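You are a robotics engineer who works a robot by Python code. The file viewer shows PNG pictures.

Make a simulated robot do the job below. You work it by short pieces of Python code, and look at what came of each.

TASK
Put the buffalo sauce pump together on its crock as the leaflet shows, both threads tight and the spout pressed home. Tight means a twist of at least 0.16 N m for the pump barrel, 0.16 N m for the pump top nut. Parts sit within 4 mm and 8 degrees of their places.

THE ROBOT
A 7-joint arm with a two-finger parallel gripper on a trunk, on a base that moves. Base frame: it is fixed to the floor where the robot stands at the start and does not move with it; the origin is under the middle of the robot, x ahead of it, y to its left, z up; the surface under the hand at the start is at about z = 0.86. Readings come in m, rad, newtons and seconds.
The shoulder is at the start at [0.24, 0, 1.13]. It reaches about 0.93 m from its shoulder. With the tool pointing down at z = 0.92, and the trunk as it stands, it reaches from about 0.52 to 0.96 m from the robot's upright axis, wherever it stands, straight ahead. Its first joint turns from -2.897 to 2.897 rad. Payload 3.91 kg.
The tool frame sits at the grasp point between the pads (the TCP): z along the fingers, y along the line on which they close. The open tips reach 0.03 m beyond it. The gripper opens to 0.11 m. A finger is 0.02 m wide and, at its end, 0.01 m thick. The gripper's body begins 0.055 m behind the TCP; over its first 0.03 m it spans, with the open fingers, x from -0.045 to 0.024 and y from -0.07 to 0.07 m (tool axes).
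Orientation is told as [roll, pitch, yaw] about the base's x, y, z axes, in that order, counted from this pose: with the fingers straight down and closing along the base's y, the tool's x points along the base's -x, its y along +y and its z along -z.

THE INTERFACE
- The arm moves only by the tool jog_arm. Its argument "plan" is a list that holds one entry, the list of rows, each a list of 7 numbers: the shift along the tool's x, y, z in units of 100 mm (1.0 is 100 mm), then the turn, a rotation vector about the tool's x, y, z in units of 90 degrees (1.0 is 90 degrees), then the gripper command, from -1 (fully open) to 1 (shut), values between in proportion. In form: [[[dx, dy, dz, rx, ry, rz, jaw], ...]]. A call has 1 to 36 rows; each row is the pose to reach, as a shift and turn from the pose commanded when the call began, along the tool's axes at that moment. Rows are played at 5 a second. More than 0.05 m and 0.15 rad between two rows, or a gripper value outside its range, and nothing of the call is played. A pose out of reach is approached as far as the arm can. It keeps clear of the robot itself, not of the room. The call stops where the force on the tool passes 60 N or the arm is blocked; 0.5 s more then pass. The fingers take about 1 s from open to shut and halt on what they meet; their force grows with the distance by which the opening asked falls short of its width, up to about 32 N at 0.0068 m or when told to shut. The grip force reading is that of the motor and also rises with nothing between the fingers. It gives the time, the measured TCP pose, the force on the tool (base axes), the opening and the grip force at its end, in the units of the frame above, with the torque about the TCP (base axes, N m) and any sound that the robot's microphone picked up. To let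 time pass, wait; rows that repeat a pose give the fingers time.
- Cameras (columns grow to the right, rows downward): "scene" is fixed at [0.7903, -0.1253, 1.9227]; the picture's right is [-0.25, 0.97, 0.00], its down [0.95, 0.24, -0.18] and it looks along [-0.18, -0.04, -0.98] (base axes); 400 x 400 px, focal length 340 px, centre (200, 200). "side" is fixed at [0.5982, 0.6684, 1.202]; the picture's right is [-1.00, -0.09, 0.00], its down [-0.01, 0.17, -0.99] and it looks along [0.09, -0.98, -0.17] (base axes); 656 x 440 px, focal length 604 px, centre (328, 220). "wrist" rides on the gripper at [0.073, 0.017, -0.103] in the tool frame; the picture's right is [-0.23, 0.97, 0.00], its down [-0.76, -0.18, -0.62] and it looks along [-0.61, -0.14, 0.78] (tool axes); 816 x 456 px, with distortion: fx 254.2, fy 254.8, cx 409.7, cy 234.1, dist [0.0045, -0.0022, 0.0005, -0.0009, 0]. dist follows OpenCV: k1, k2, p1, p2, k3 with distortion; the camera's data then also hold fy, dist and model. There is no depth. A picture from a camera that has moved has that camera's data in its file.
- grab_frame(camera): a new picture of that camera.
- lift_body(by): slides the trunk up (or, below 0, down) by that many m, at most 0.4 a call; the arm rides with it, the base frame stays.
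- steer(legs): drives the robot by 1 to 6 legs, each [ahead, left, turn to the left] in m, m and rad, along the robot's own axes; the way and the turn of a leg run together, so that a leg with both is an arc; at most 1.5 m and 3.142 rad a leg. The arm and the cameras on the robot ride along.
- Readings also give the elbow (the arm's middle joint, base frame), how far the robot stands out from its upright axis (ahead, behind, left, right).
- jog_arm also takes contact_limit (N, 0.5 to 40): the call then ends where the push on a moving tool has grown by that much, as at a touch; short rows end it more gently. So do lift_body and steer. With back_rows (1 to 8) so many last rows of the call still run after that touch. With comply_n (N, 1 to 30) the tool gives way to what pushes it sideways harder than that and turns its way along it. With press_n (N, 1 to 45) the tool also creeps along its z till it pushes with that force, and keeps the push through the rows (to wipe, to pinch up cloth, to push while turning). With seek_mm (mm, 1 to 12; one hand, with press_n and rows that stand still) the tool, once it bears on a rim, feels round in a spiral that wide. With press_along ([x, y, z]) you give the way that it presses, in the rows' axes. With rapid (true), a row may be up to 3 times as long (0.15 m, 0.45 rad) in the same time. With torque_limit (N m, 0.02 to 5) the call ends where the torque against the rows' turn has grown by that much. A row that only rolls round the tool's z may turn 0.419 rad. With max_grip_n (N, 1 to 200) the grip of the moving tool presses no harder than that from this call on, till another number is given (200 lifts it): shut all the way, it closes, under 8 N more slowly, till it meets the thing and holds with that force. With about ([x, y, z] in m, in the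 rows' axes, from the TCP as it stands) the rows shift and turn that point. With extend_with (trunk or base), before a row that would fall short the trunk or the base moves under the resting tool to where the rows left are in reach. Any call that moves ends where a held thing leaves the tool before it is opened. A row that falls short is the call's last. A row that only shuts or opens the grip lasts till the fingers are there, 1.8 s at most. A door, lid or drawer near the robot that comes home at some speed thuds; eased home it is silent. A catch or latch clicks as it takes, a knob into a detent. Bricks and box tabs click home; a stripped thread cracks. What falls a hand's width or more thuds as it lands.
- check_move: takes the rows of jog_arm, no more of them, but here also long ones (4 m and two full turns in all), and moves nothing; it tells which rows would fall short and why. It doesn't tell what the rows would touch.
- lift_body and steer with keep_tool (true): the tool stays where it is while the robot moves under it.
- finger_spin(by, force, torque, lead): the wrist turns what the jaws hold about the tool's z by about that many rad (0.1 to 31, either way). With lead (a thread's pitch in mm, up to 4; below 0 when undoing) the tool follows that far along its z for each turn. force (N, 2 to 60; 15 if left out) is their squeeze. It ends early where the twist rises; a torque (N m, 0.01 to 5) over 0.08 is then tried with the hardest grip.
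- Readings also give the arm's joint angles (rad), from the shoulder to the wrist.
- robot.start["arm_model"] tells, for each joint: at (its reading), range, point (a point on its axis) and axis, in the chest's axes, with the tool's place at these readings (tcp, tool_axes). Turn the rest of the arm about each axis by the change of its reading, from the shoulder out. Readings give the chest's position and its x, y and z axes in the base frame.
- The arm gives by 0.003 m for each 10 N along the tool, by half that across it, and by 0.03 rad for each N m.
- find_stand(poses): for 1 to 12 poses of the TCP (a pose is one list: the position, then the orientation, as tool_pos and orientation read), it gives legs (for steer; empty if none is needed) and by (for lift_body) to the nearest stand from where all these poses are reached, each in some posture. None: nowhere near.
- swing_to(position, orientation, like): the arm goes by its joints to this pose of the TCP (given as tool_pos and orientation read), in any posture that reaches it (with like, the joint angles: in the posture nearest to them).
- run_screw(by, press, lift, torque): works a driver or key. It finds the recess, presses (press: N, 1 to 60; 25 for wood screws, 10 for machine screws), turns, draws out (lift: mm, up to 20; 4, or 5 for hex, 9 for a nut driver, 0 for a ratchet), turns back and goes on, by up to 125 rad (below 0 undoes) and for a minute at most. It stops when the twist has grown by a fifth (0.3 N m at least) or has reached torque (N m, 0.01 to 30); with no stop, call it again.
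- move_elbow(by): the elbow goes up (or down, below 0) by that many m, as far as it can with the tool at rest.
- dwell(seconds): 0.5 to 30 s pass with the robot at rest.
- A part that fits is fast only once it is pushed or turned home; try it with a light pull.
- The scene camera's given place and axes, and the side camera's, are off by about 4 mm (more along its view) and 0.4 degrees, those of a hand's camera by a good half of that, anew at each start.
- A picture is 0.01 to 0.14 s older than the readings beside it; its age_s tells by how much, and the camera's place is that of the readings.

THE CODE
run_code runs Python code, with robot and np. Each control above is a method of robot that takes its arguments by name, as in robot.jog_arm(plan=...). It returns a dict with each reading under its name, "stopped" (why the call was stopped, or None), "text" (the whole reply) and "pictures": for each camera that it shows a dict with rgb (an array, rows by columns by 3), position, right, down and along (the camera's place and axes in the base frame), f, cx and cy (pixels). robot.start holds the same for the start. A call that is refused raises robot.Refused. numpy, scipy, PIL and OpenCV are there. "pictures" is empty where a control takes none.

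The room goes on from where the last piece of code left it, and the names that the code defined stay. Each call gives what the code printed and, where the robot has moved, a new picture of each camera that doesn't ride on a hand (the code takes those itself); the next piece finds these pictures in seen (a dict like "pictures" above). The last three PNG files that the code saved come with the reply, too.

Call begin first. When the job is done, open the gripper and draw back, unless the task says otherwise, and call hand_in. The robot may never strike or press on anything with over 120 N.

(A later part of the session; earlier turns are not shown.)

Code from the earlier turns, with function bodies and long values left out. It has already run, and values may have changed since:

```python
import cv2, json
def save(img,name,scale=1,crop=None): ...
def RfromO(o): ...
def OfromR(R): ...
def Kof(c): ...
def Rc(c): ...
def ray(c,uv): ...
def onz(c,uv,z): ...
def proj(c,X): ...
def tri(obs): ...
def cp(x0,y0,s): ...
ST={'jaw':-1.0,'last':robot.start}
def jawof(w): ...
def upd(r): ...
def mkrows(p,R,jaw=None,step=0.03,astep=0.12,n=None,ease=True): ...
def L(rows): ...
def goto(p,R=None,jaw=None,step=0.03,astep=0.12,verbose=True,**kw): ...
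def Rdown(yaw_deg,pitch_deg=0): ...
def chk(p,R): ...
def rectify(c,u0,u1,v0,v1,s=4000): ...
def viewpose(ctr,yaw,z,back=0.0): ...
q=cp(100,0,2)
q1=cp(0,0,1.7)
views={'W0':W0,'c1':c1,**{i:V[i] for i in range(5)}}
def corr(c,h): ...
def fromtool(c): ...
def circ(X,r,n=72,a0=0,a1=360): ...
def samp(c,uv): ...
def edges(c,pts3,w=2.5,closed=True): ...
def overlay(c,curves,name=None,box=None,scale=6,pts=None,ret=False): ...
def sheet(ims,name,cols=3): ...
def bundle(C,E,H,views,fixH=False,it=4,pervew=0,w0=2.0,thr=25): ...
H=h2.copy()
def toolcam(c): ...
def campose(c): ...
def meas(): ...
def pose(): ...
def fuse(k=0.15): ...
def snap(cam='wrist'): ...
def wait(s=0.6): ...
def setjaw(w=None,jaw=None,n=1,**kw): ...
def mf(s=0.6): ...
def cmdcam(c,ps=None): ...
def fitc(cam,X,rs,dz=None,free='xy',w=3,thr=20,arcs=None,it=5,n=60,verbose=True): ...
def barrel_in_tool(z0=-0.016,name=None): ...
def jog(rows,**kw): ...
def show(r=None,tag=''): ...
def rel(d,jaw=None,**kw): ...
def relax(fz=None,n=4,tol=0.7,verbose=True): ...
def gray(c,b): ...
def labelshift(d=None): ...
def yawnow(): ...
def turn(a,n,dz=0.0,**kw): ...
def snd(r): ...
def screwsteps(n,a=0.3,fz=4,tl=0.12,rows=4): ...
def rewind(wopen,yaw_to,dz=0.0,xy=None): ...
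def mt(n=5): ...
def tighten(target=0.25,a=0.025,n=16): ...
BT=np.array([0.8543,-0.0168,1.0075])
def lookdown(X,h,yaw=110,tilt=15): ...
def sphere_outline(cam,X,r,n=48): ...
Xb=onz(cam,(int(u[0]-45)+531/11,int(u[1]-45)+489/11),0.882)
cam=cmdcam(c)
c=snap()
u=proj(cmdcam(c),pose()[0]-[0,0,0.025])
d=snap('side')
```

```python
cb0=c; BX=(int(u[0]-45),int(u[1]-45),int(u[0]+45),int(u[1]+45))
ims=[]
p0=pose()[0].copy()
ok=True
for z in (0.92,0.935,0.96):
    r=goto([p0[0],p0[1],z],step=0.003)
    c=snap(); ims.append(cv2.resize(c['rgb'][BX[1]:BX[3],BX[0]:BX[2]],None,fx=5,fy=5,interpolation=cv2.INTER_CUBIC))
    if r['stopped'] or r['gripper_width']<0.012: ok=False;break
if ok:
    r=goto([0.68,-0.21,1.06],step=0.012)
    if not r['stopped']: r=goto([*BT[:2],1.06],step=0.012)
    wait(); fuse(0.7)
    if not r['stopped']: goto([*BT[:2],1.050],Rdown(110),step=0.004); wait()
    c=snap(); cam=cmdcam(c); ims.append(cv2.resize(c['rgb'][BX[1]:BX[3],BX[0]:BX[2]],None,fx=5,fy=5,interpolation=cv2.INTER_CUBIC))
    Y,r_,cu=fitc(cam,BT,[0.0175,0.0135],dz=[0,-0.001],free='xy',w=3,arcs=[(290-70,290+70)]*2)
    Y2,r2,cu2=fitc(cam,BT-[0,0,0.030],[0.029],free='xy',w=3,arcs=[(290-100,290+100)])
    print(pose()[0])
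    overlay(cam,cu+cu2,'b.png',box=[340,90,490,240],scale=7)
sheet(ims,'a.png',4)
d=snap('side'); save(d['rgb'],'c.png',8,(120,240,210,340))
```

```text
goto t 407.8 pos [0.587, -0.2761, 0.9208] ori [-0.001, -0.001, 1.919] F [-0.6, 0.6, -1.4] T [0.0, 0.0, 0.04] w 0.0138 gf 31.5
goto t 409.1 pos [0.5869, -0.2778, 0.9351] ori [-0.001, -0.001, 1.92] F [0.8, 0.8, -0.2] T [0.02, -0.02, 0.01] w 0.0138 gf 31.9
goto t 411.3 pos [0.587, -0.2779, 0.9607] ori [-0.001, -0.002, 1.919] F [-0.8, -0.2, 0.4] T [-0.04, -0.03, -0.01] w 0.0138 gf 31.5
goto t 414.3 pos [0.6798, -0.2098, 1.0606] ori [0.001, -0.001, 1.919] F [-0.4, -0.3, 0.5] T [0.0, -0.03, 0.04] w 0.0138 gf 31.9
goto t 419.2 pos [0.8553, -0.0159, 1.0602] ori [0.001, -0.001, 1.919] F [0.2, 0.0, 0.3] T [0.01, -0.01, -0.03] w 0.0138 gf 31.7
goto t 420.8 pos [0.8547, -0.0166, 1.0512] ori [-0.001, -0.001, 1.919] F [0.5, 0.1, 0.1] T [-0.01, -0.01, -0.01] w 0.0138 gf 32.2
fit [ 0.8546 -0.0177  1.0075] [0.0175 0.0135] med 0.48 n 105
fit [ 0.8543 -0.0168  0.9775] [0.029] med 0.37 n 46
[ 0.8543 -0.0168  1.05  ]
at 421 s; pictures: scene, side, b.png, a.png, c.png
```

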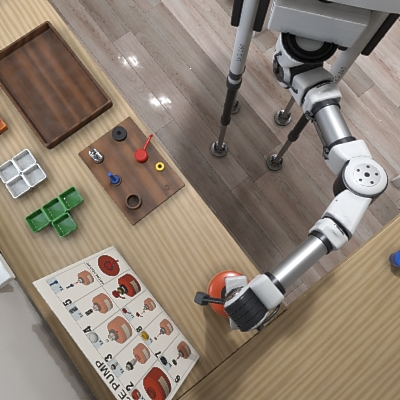

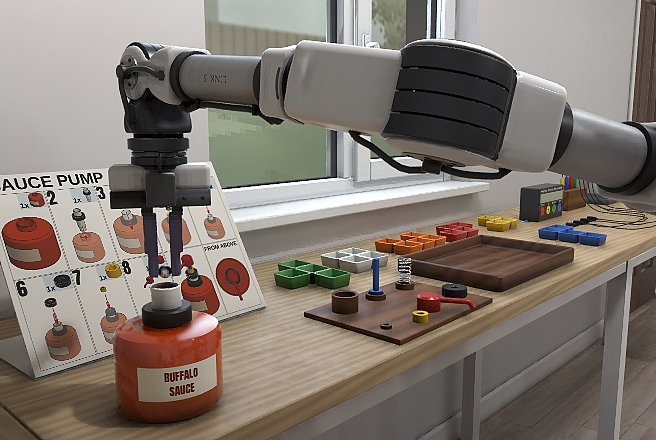

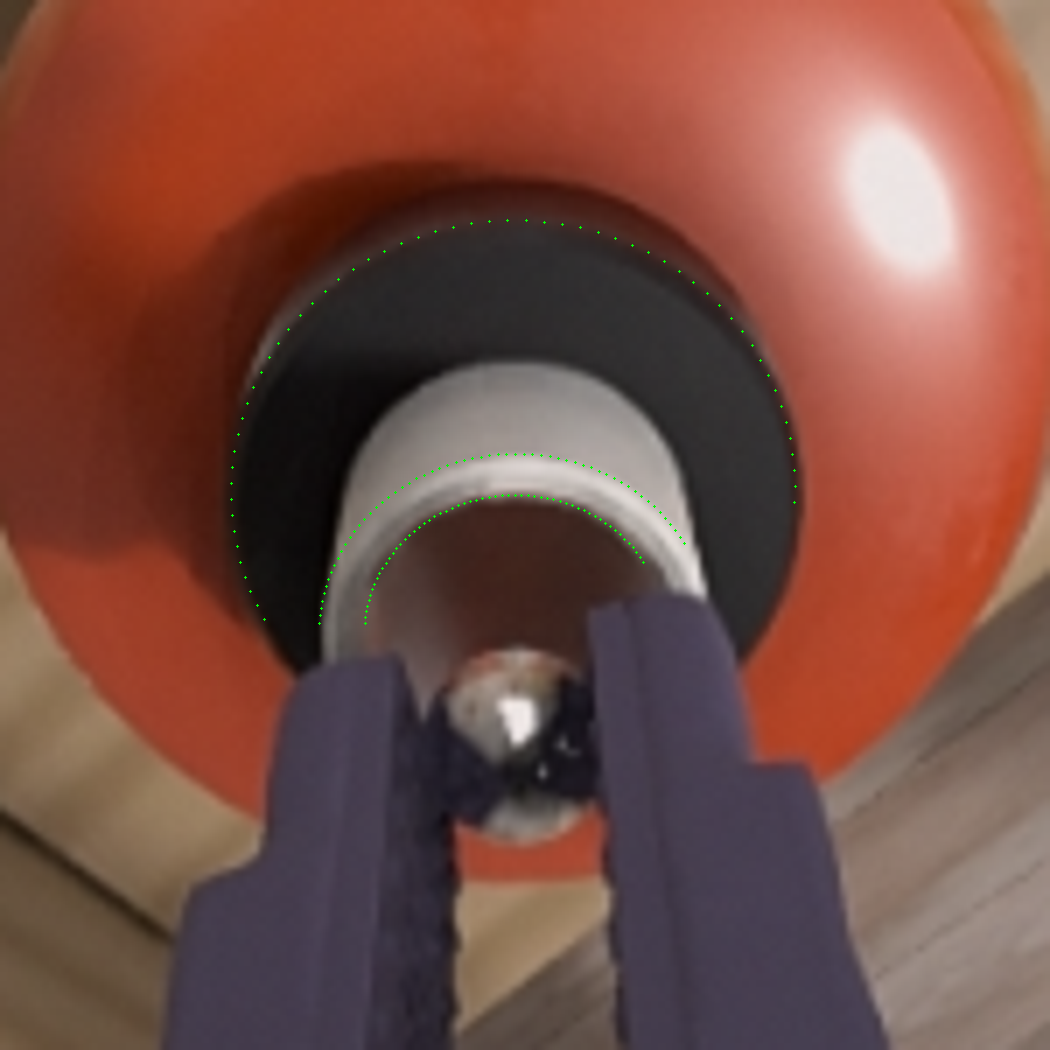

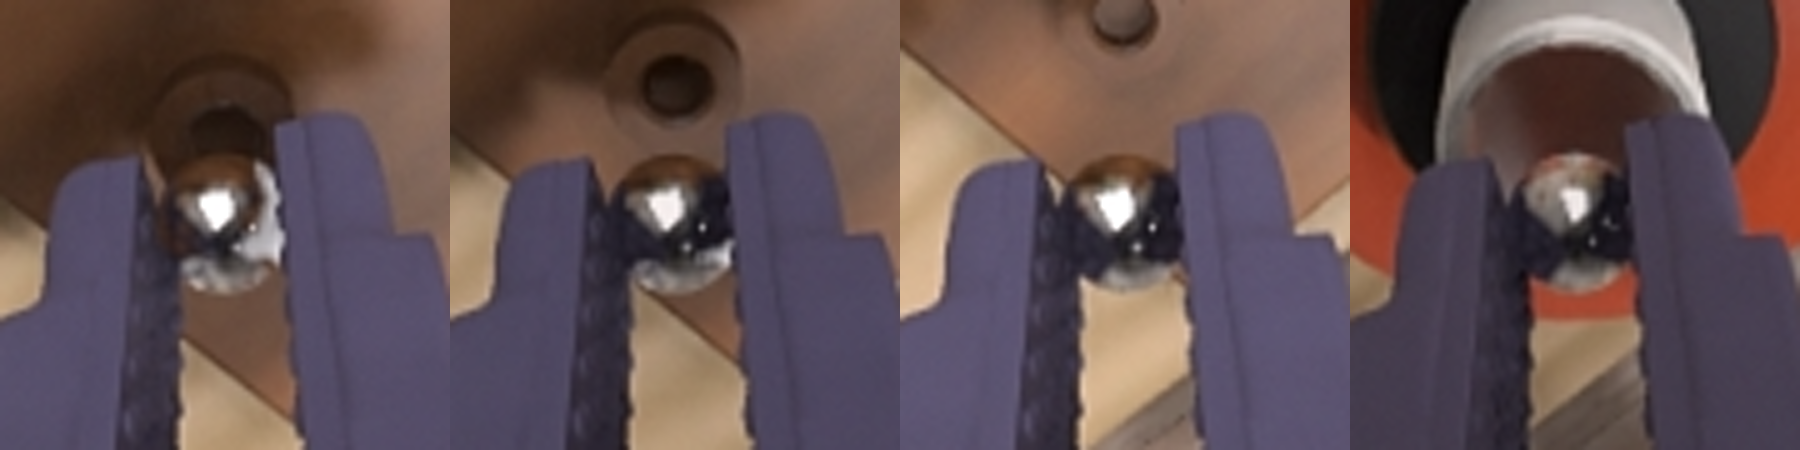

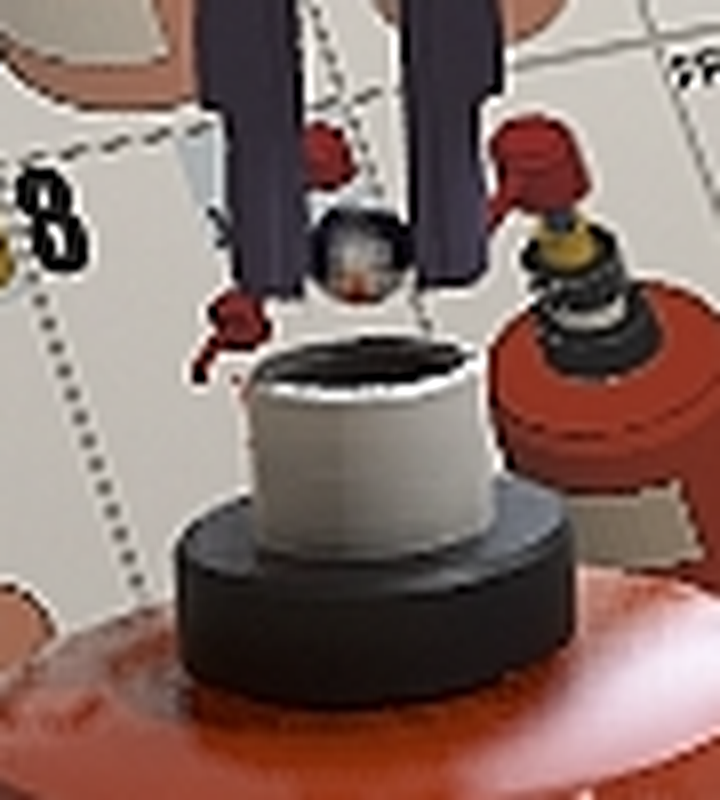

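```python
goto([0.8542,-0.0172,1.038],Rdown(110),step=0.002,contact_limit=2.5); print(mf())
d=snap('side'); save(d['rgb'],'c.png',8,(120,240,210,340))
setjaw(0.021,n=4); show(wait(1.5))
goto([*BT[:2],1.09],verbose=False,step=0.015)
p,R=lookdown(BT,0.165)
goto(p+[0,0,0.02],R,jaw=jawof(0.075),verbose=False);goto(p,R); wait()
cin1=snap(); cam=cmdcam(cin1); u=proj(cam,BT)
save(cin1['rgb'],'a.png',8,(int(u[0]-55),max(0,int(u[1]-55)),int(u[0]+55),int(u[1]+55)))
```

```text
goto t 423.2 pos [0.8541, -0.0171, 1.0396] ori [-0.001, -0.002, 1.919] F [0.7, -0.6, -1.0] T [0.01, 0.02, 0.02] w 0.0138 gf 32.0
[ 0.22 -0.17 -0.18]
jaw t 425.2 pos [0.8541, -0.0172, 1.0396] ori [-0.001, -0.002, 1.919] F [-0.2, -0.2, -0.5] T [0.02, 0.01, 0.01] w 0.0215 gf 0.0
     mean force: [0.16, 0.02, -0.1] | heard: thud
 t 426.7 pos [0.8541, -0.0172, 1.0396] ori [-0.001, -0.002, 1.919] F [-0.5, 0.4, 0.5] T [-0.01, 0.0, 0.0] w 0.0215 gf 0.0
     mean force: [0.11, -0.04, 0.06]
goto t 429.7 pos [0.8537, 0.0302, 1.0557] ori [-0.003, 0.26, 1.921] F [0.6, 0.2, -0.4] T [-0.02, -0.01, -0.02] w 0.0754 gf 0.0
at 430 s; pictures: scene, side, c.png, a.png
```

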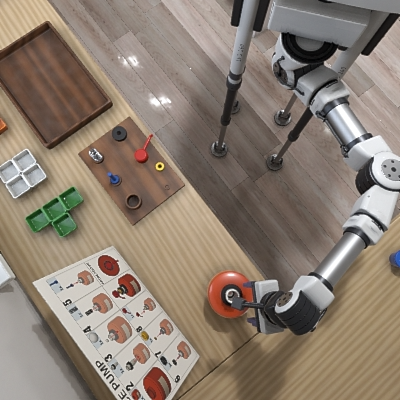

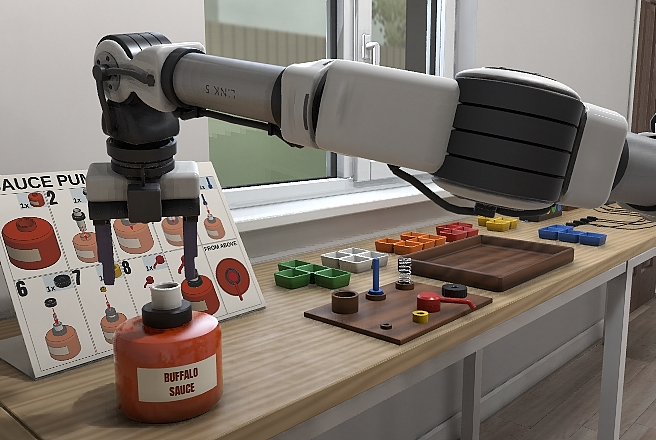

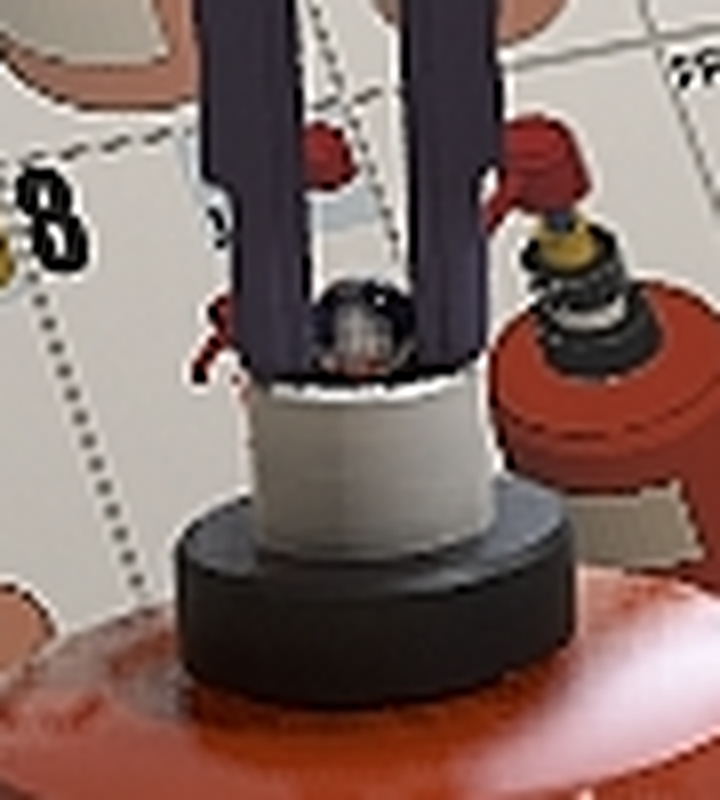

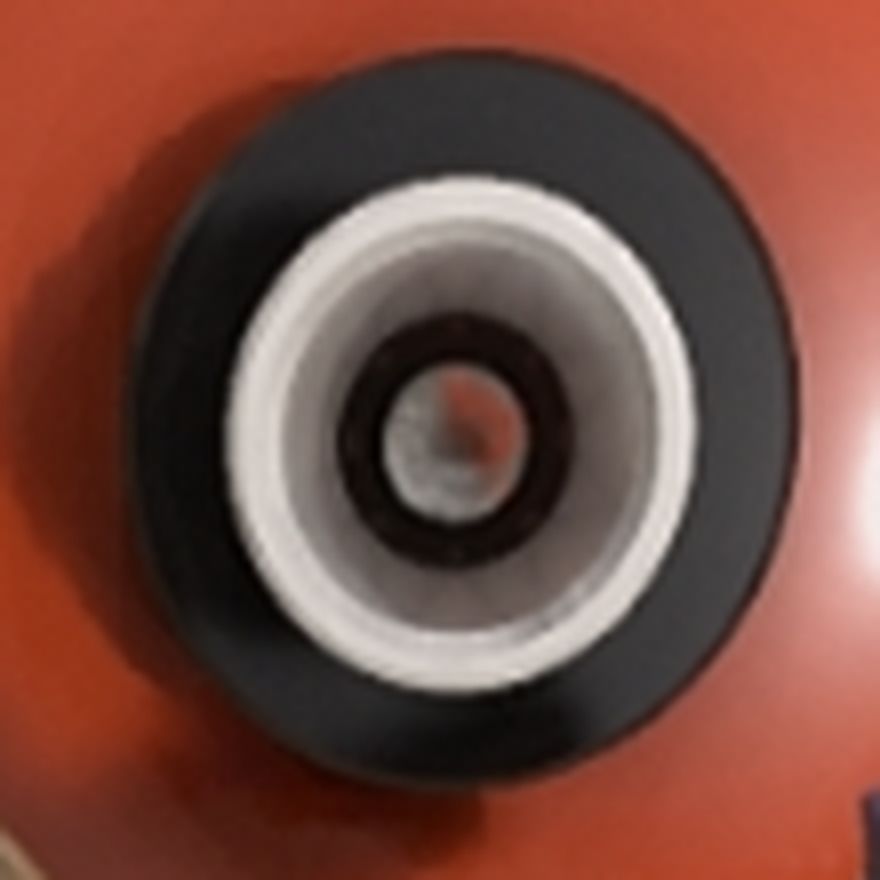

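```python
goto(p+[0,0,0.04],R,verbose=False)
goto([0.70,-0.25,1.10],Rdown(110),verbose=False)
Xs=np.array([0.5495,-0.520,0.930])
goto([*Xs[:2],1.03],Rdown(110),jaw=jawof(0.05),verbose=False); fuse(0.7)
goto([*Xs[:2],0.98],Rdown(110)); wait(); fuse(0.4)
cs0=c=snap(); cam=cmdcam(c); print(pose()[0],campose(c)[0]); u=proj(cam,Xs); print(u)
overlay(cam,[circ(Xs,0.012,30),circ([*Xs[:2],0.8697],0.017,30),circ([*Xs[:2],0.879],0.017,30)],'a.png',box=[int(u[0]-60),int(u[1]-80),int(u[0]+60),int(u[1]+40)],scale=9)
d=snap('side'); save(d['rgb'],'c.png',12,(365,225,440,305))
```

```text
goto t 437.3 pos [0.5486, -0.5196, 0.9804] ori [0.007, -0.001, 1.92] F [0.3, 0.0, 0.1] T [0.03, 0.01, -0.03] w 0.0507 gf 0.2
[ 0.5489 -0.52    0.9803] [ 0.5482 -0.5204  0.9804]
[412.5177 177.8032]
at 438 s; pictures: scene, side, a.png, c.png
```

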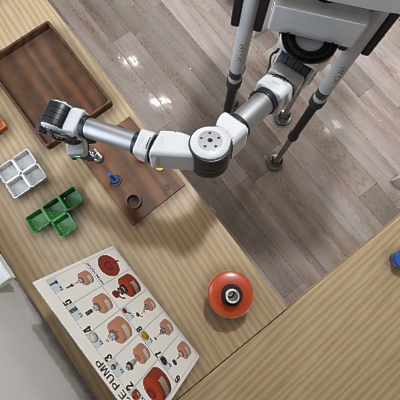

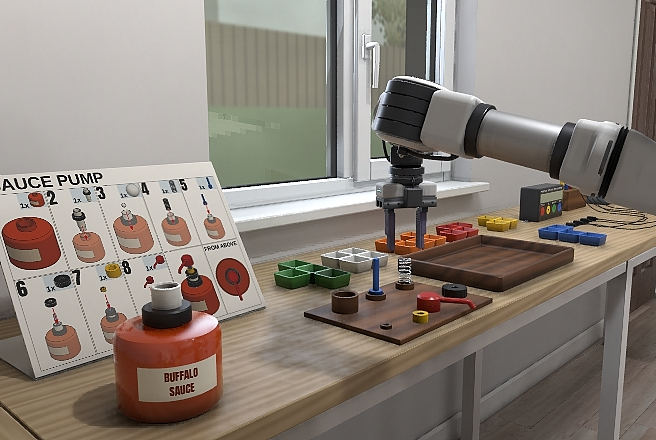

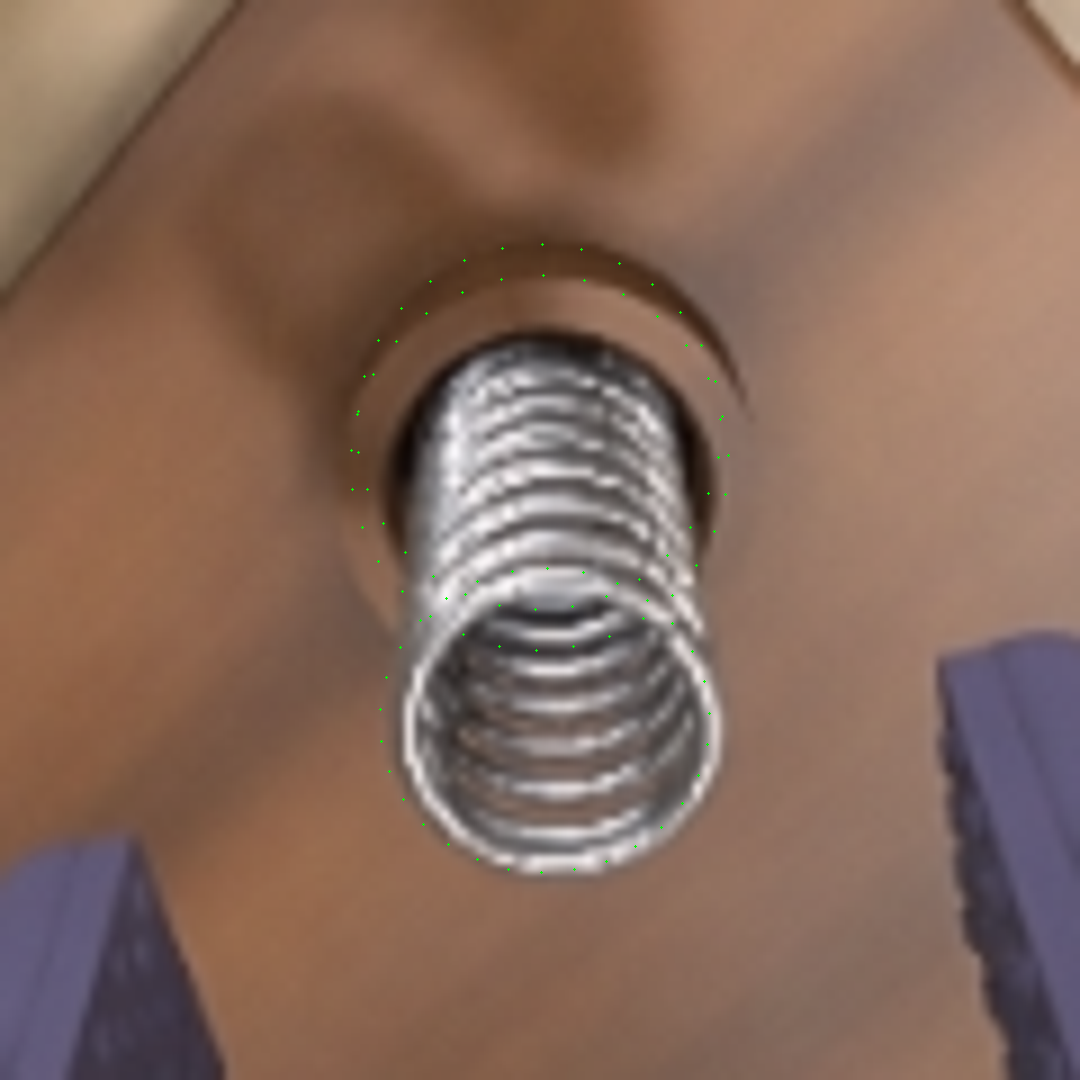

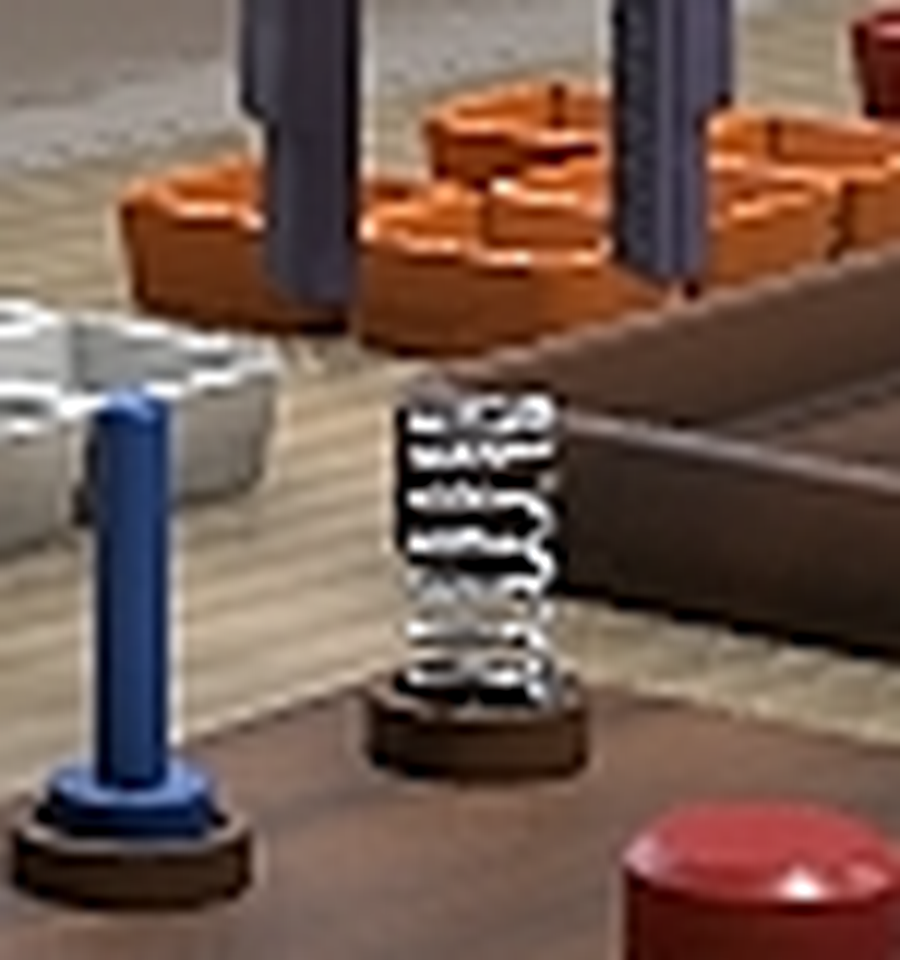

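```python
Xs=onz(cam,(int(u[0]-60)+563/9,int(u[1]-80)+724/9),0.930); print(Xs)
print(tri([(cam,(int(u[0]-60)+563/9,int(u[1]-80)+724/9)),(corr(views['c1'],H),q1(513,272)),(corr(views[3],H),q(779,456)),(corr(views[4],H),q(986,42))]))
goto([*Xs[:2],0.944],Rdown(110),jaw=jawof(0.04),step=0.004,contact_limit=3); wait()
c=snap(); cam=cmdcam(c); print(pose()[0],campose(c)[0]); u=proj(cam,Xs); print(u)
overlay(cam,[circ(Xs,0.0118,30),circ([*Xs[:2],0.8697],0.0178,30),circ([*Xs[:2],0.879],0.0178,30)],'a.png',box=[int(u[0]-60),int(u[1]-85),int(u[0]+60),int(u[1]+35)],scale=9)
d=snap('side'); save(d['rgb'],'c.png',12,(365,225,440,305))
```

```text
[ 0.5482 -0.5204  0.93  ]
(array([ 0.5487, -0.5198,  0.9272]), [array([-0.9, -1.1]), array([-0.1,  0.8]), array([-0.7,  0.8]), array([-2. ,  1.8])])
goto t 440.3 pos [0.5474, -0.5206, 0.9436] ori [0.005, -0.001, 1.92] F [0.1, 0.2, 1.1] T [0.03, 0.0, 0.01] w 0.0406 gf 0.0
[ 0.5482 -0.5204  0.944 ] [ 0.5482 -0.5216  0.9415]
[414.3366 207.9239]
at 441 s; pictures: scene, side, a.png, c.png
```

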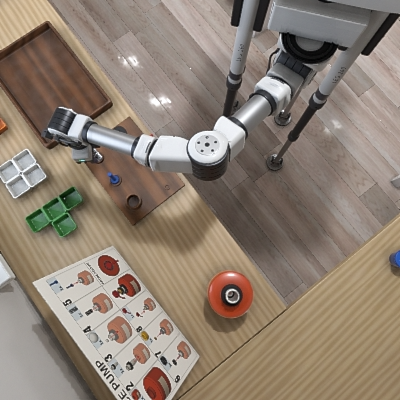

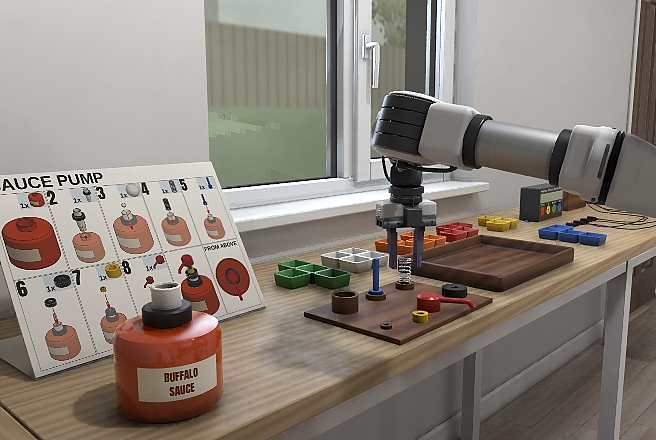

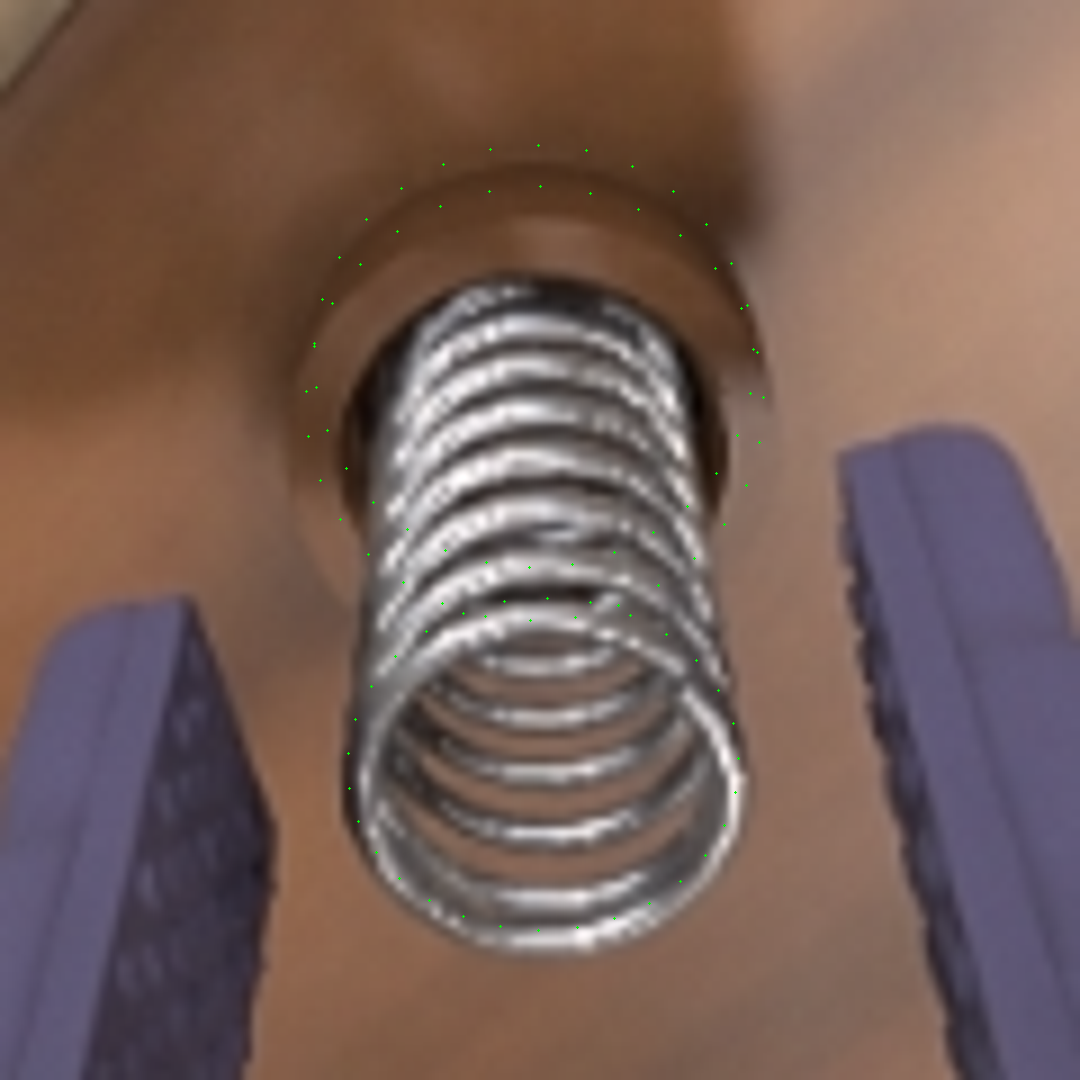

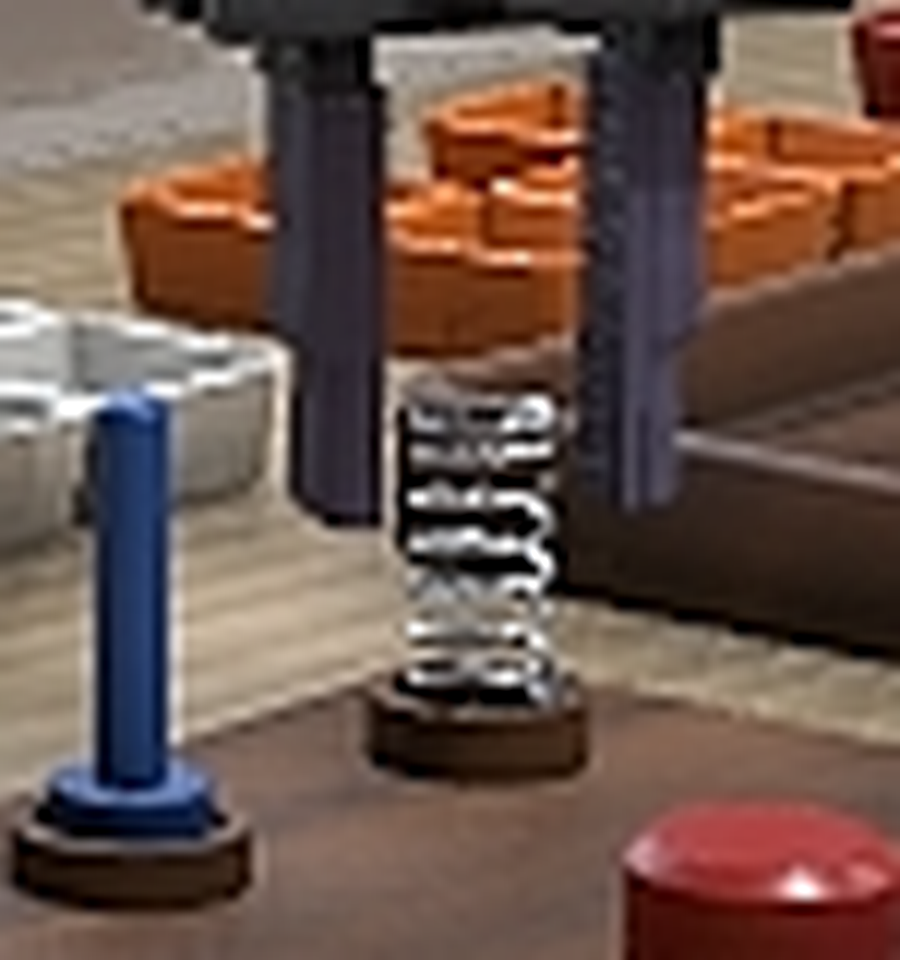

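```python
jog([[-0.007,0,0,0,0,0,ST['jaw']]])
setjaw(0.029,n=2); setjaw(0.019,n=3); print(mf())
c=snap(); u=proj(cmdcam(c),pose()[0]-[0,0,0.015]); BX=(int(u[0]-55),int(u[1]-80),int(u[0]+55),int(u[1]+30))
def cr(c,s=4): return cv2.resize(c['rgb'][BX[1]:BX[3],BX[0]:BX[2]],None,fx=s,fy=s,interpolation=cv2.INTER_CUBIC)
ims=[cr(c)]
p0=pose()[0].copy()
for dz in (0.004,0.015,0.04):
    r=goto(p0+[0,0,dz],step=0.003); c=snap(); ims.append(cr(c))
    if r['stopped']: break
sheet(ims,'a.png',4)
d=snap('side'); save(d['rgb'],'c.png',12,(365,215,440,295))
```

```text
jaw t 442.0 pos [0.5475, -0.5205, 0.9436] ori [0.005, -0.001, 1.92] F [0.1, 0.7, -0.6] T [0.0, 0.02, 0.0] w 0.0295 gf 0.1
     mean force: [-0.32, -0.33, 0.03]
jaw t 443.4 pos [0.5474, -0.5205, 0.9437] ori [0.005, -0.001, 1.92] F [-0.6, -0.5, 1.0] T [0.03, -0.01, 0.02] w 0.0239 gf 19.2
     mean force: [0.0, -0.05, -0.03]
[-0.02  0.11 -0.08]
goto t 444.7 pos [0.5486, -0.5193, 0.9478] ori [0.005, -0.001, 1.92] F [-0.3, -0.4, 0.7] T [0.01, -0.02, 0.02] w 0.0239 gf 18.6
goto t 445.9 pos [0.5479, -0.5205, 0.9588] ori [0.005, -0.001, 1.92] F [0.3, -0.5, 0.5] T [-0.01, 0.02, 0.02] w 0.0239 gf 18.8
goto t 448.0 pos [0.5502, -0.5209, 0.9832] ori [0.005, -0.001, 1.92] F [0.1, 1.1, 0.8] T [0.0, 0.01, 0.0] w 0.0239 gf 19.4
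at 448 s; pictures: scene, side, a.png, c.png
```

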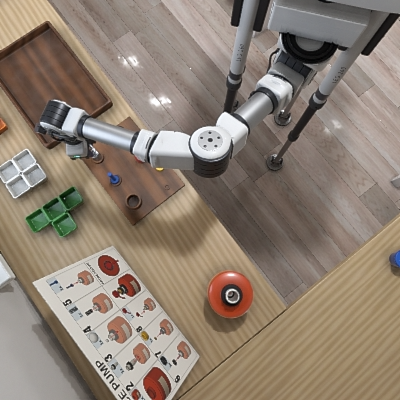

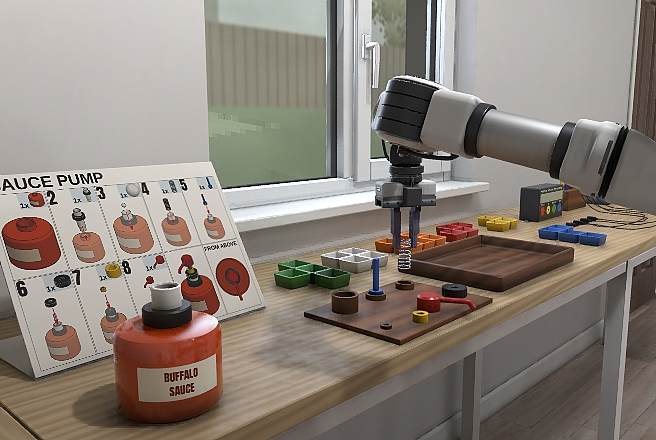

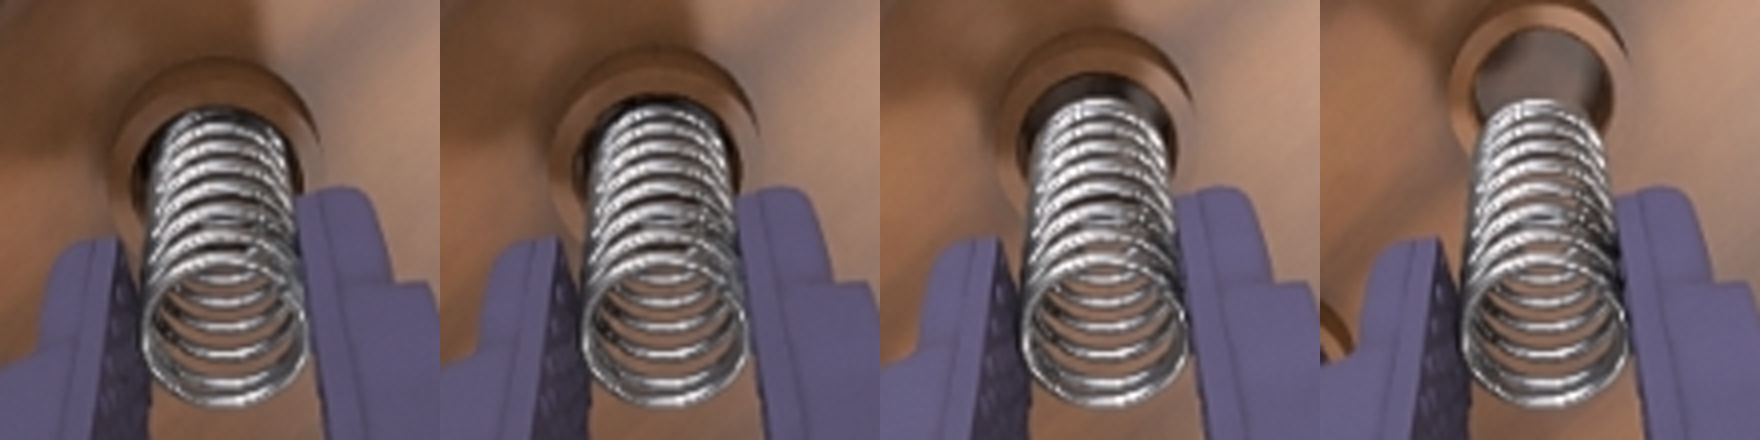

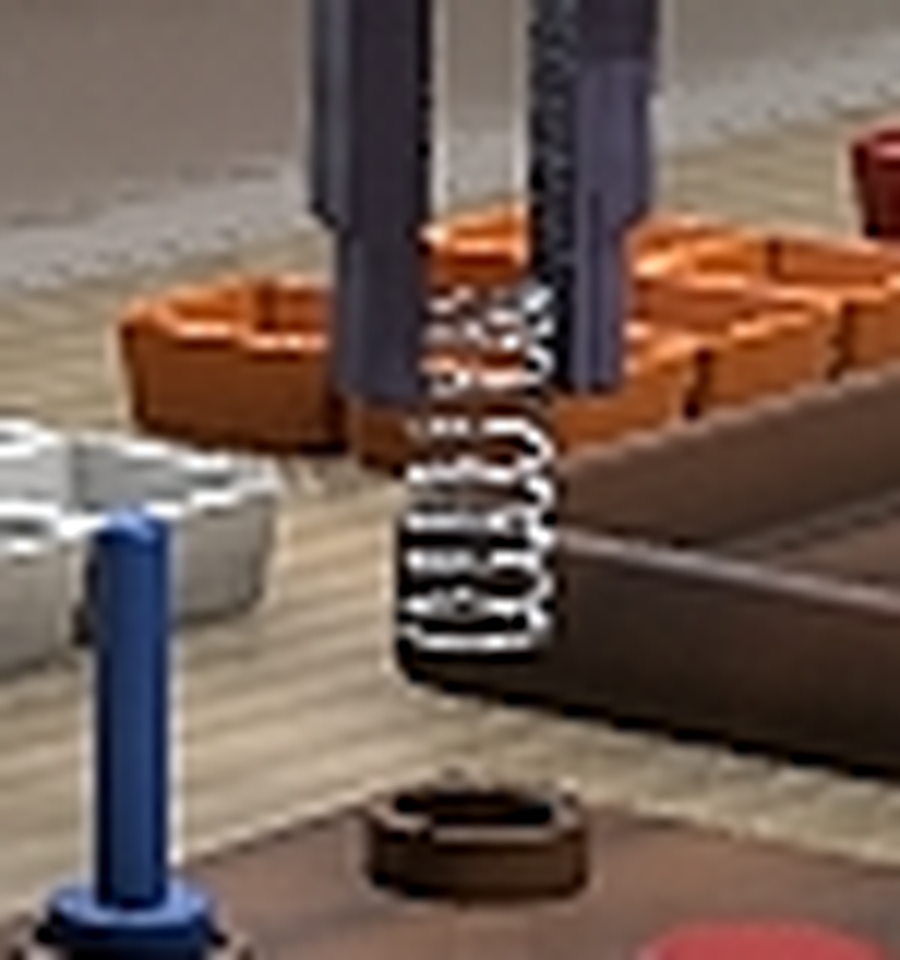

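```python
r=goto([p0[0],p0[1],1.06],step=0.01)
if not r['stopped']: r=goto([0.68,-0.30,1.10],step=0.015)
if not r['stopped']: r=goto([*BT[:2],1.10],step=0.015)
wait(); fuse(0.7)
if not r['stopped']: goto([*BT[:2],1.088],Rdown(110),step=0.004); wait()
c=snap(); cam=cmdcam(c); print(pose()[0],campose(c)[0],OfromR(campose(c)[1]))
Y,r_,cu=fitc(cam,BT,[0.0175,0.0135],dz=[0,-0.001],free='xy',w=3,arcs=[(290-90,290+90)]*2)
Y2,r2,cu2=fitc(cam,BT-[0,0,0.030],[0.029],free='xy',w=3,arcs=[(290-110,290+110)])
pp=pose()[0]
overlay(cam,cu+cu2+[circ(pp-[0,0,0.0745],0.012,30),circ(pp-[0,0,0.014],0.012,30)],'b.png',box=[350,90,480,240],scale=7)
d=snap('side'); save(d['rgb'],'c.png',8,(120,210,210,330))
```

```text
goto t 450.0 pos [0.5481, -0.5205, 1.0596] ori [0.005, -0.001, 1.92] F [-0.3, -0.5, -0.7] T [-0.01, 0.01, -0.01] w 0.0239 gf 18.9
goto t 454.1 pos [0.6817, -0.3003, 1.0999] ori [0.005, -0.001, 1.92] F [0.0, -0.1, -0.5] T [-0.02, 0.02, 0.01] w 0.0239 gf 18.6
goto t 459.2 pos [0.8563, -0.0179, 1.0999] ori [0.007, -0.001, 1.92] F [-1.3, 0.8, -0.6] T [0.01, -0.02, -0.02] w 0.0239 gf 19.0
goto t 461.0 pos [0.8538, -0.0179, 1.0881] ori [-0.003, 0.001, 1.92] F [0.0, -1.0, 0.4] T [-0.02, -0.01, -0.05] w 0.0239 gf 18.8
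[ 0.8543 -0.0168  1.088 ] [ 0.8545 -0.0176  1.0867] [-0.0014  0.0014  1.9225]
fit [ 0.8535 -0.0158  1.0075] [0.0175 0.0135] med 0.13 n 96
fit [ 0.8536 -0.0183  0.9775] [0.029] med 0.32 n 46
at 462 s; pictures: scene, side, b.png, c.png
```

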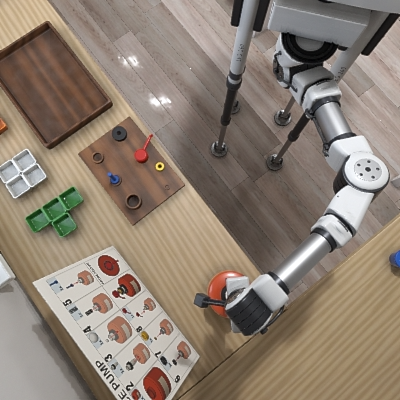

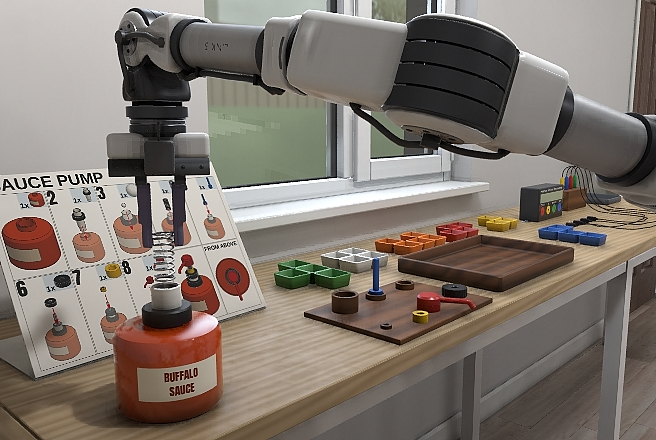

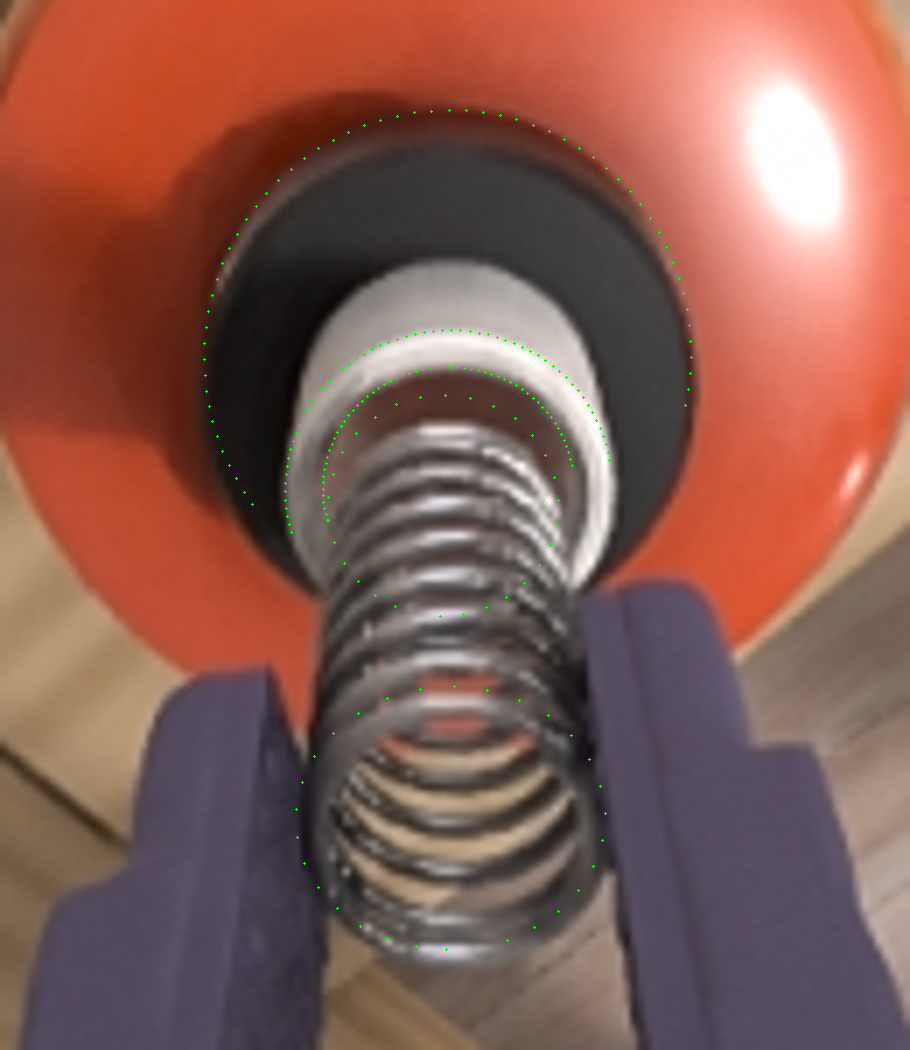

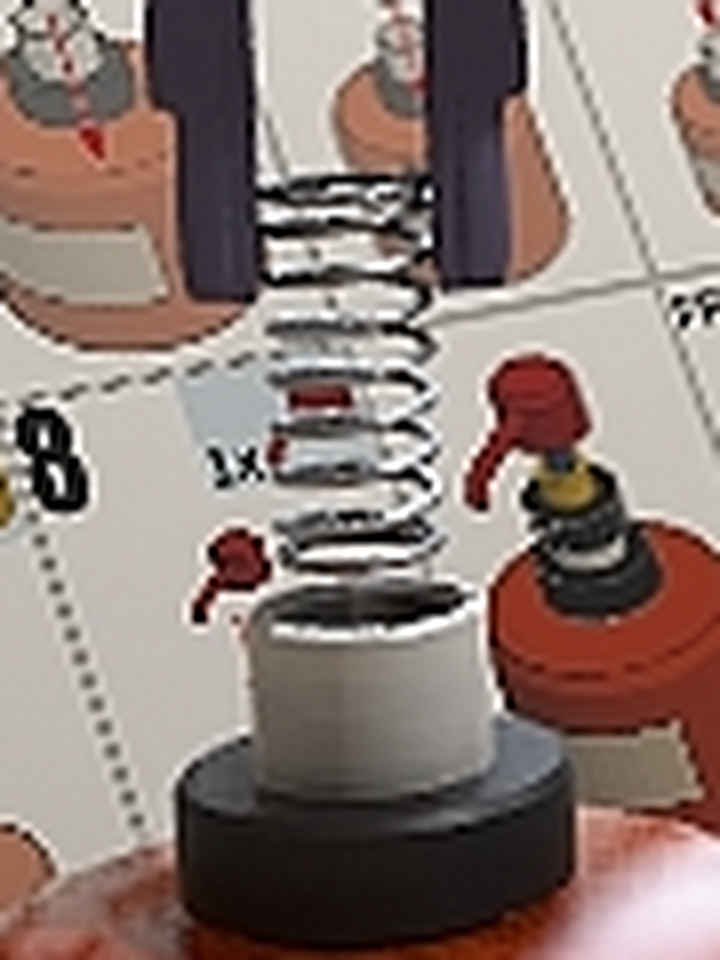

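```python
jog([[0.005,0.007,0,0,0,0,ST['jaw']]])
pp=pose()[0].copy()
r=goto([pp[0],pp[1],1.074],step=0.001,contact_limit=2); print(mf())
c=snap(); save(c['rgb'],'a.png',7,(350,90,480,240))
if not r['stopped']:
    r=goto([pp[0],pp[1],1.040],step=0.002,contact_limit=2.5); print(mf())
c=snap(); save(c['rgb'],'b.png',7,(350,110,480,260))
d=snap('side'); save(d['rgb'],'c.png',8,(120,230,210,330))
```

```text
goto t 464.8 pos [0.8556, -0.0178, 1.0733] ori [-0.002, 0.001, 1.92] F [0.1, -0.2, -0.6] T [0.02, -0.01, 0.0] w 0.0239 gf 19.0
[ 0.21 -0.32 -0.48]
goto t 469.2 pos [0.8542, -0.0176, 1.0391] ori [-0.003, 0.001, 1.92] F [0.0, 0.7, -0.5] T [0.0, 0.01, 0.01] w 0.0239 gf 18.4
[-0.17  0.   -0.74]
at 470 s; pictures: scene, side, a.png, b.png, c.png
```

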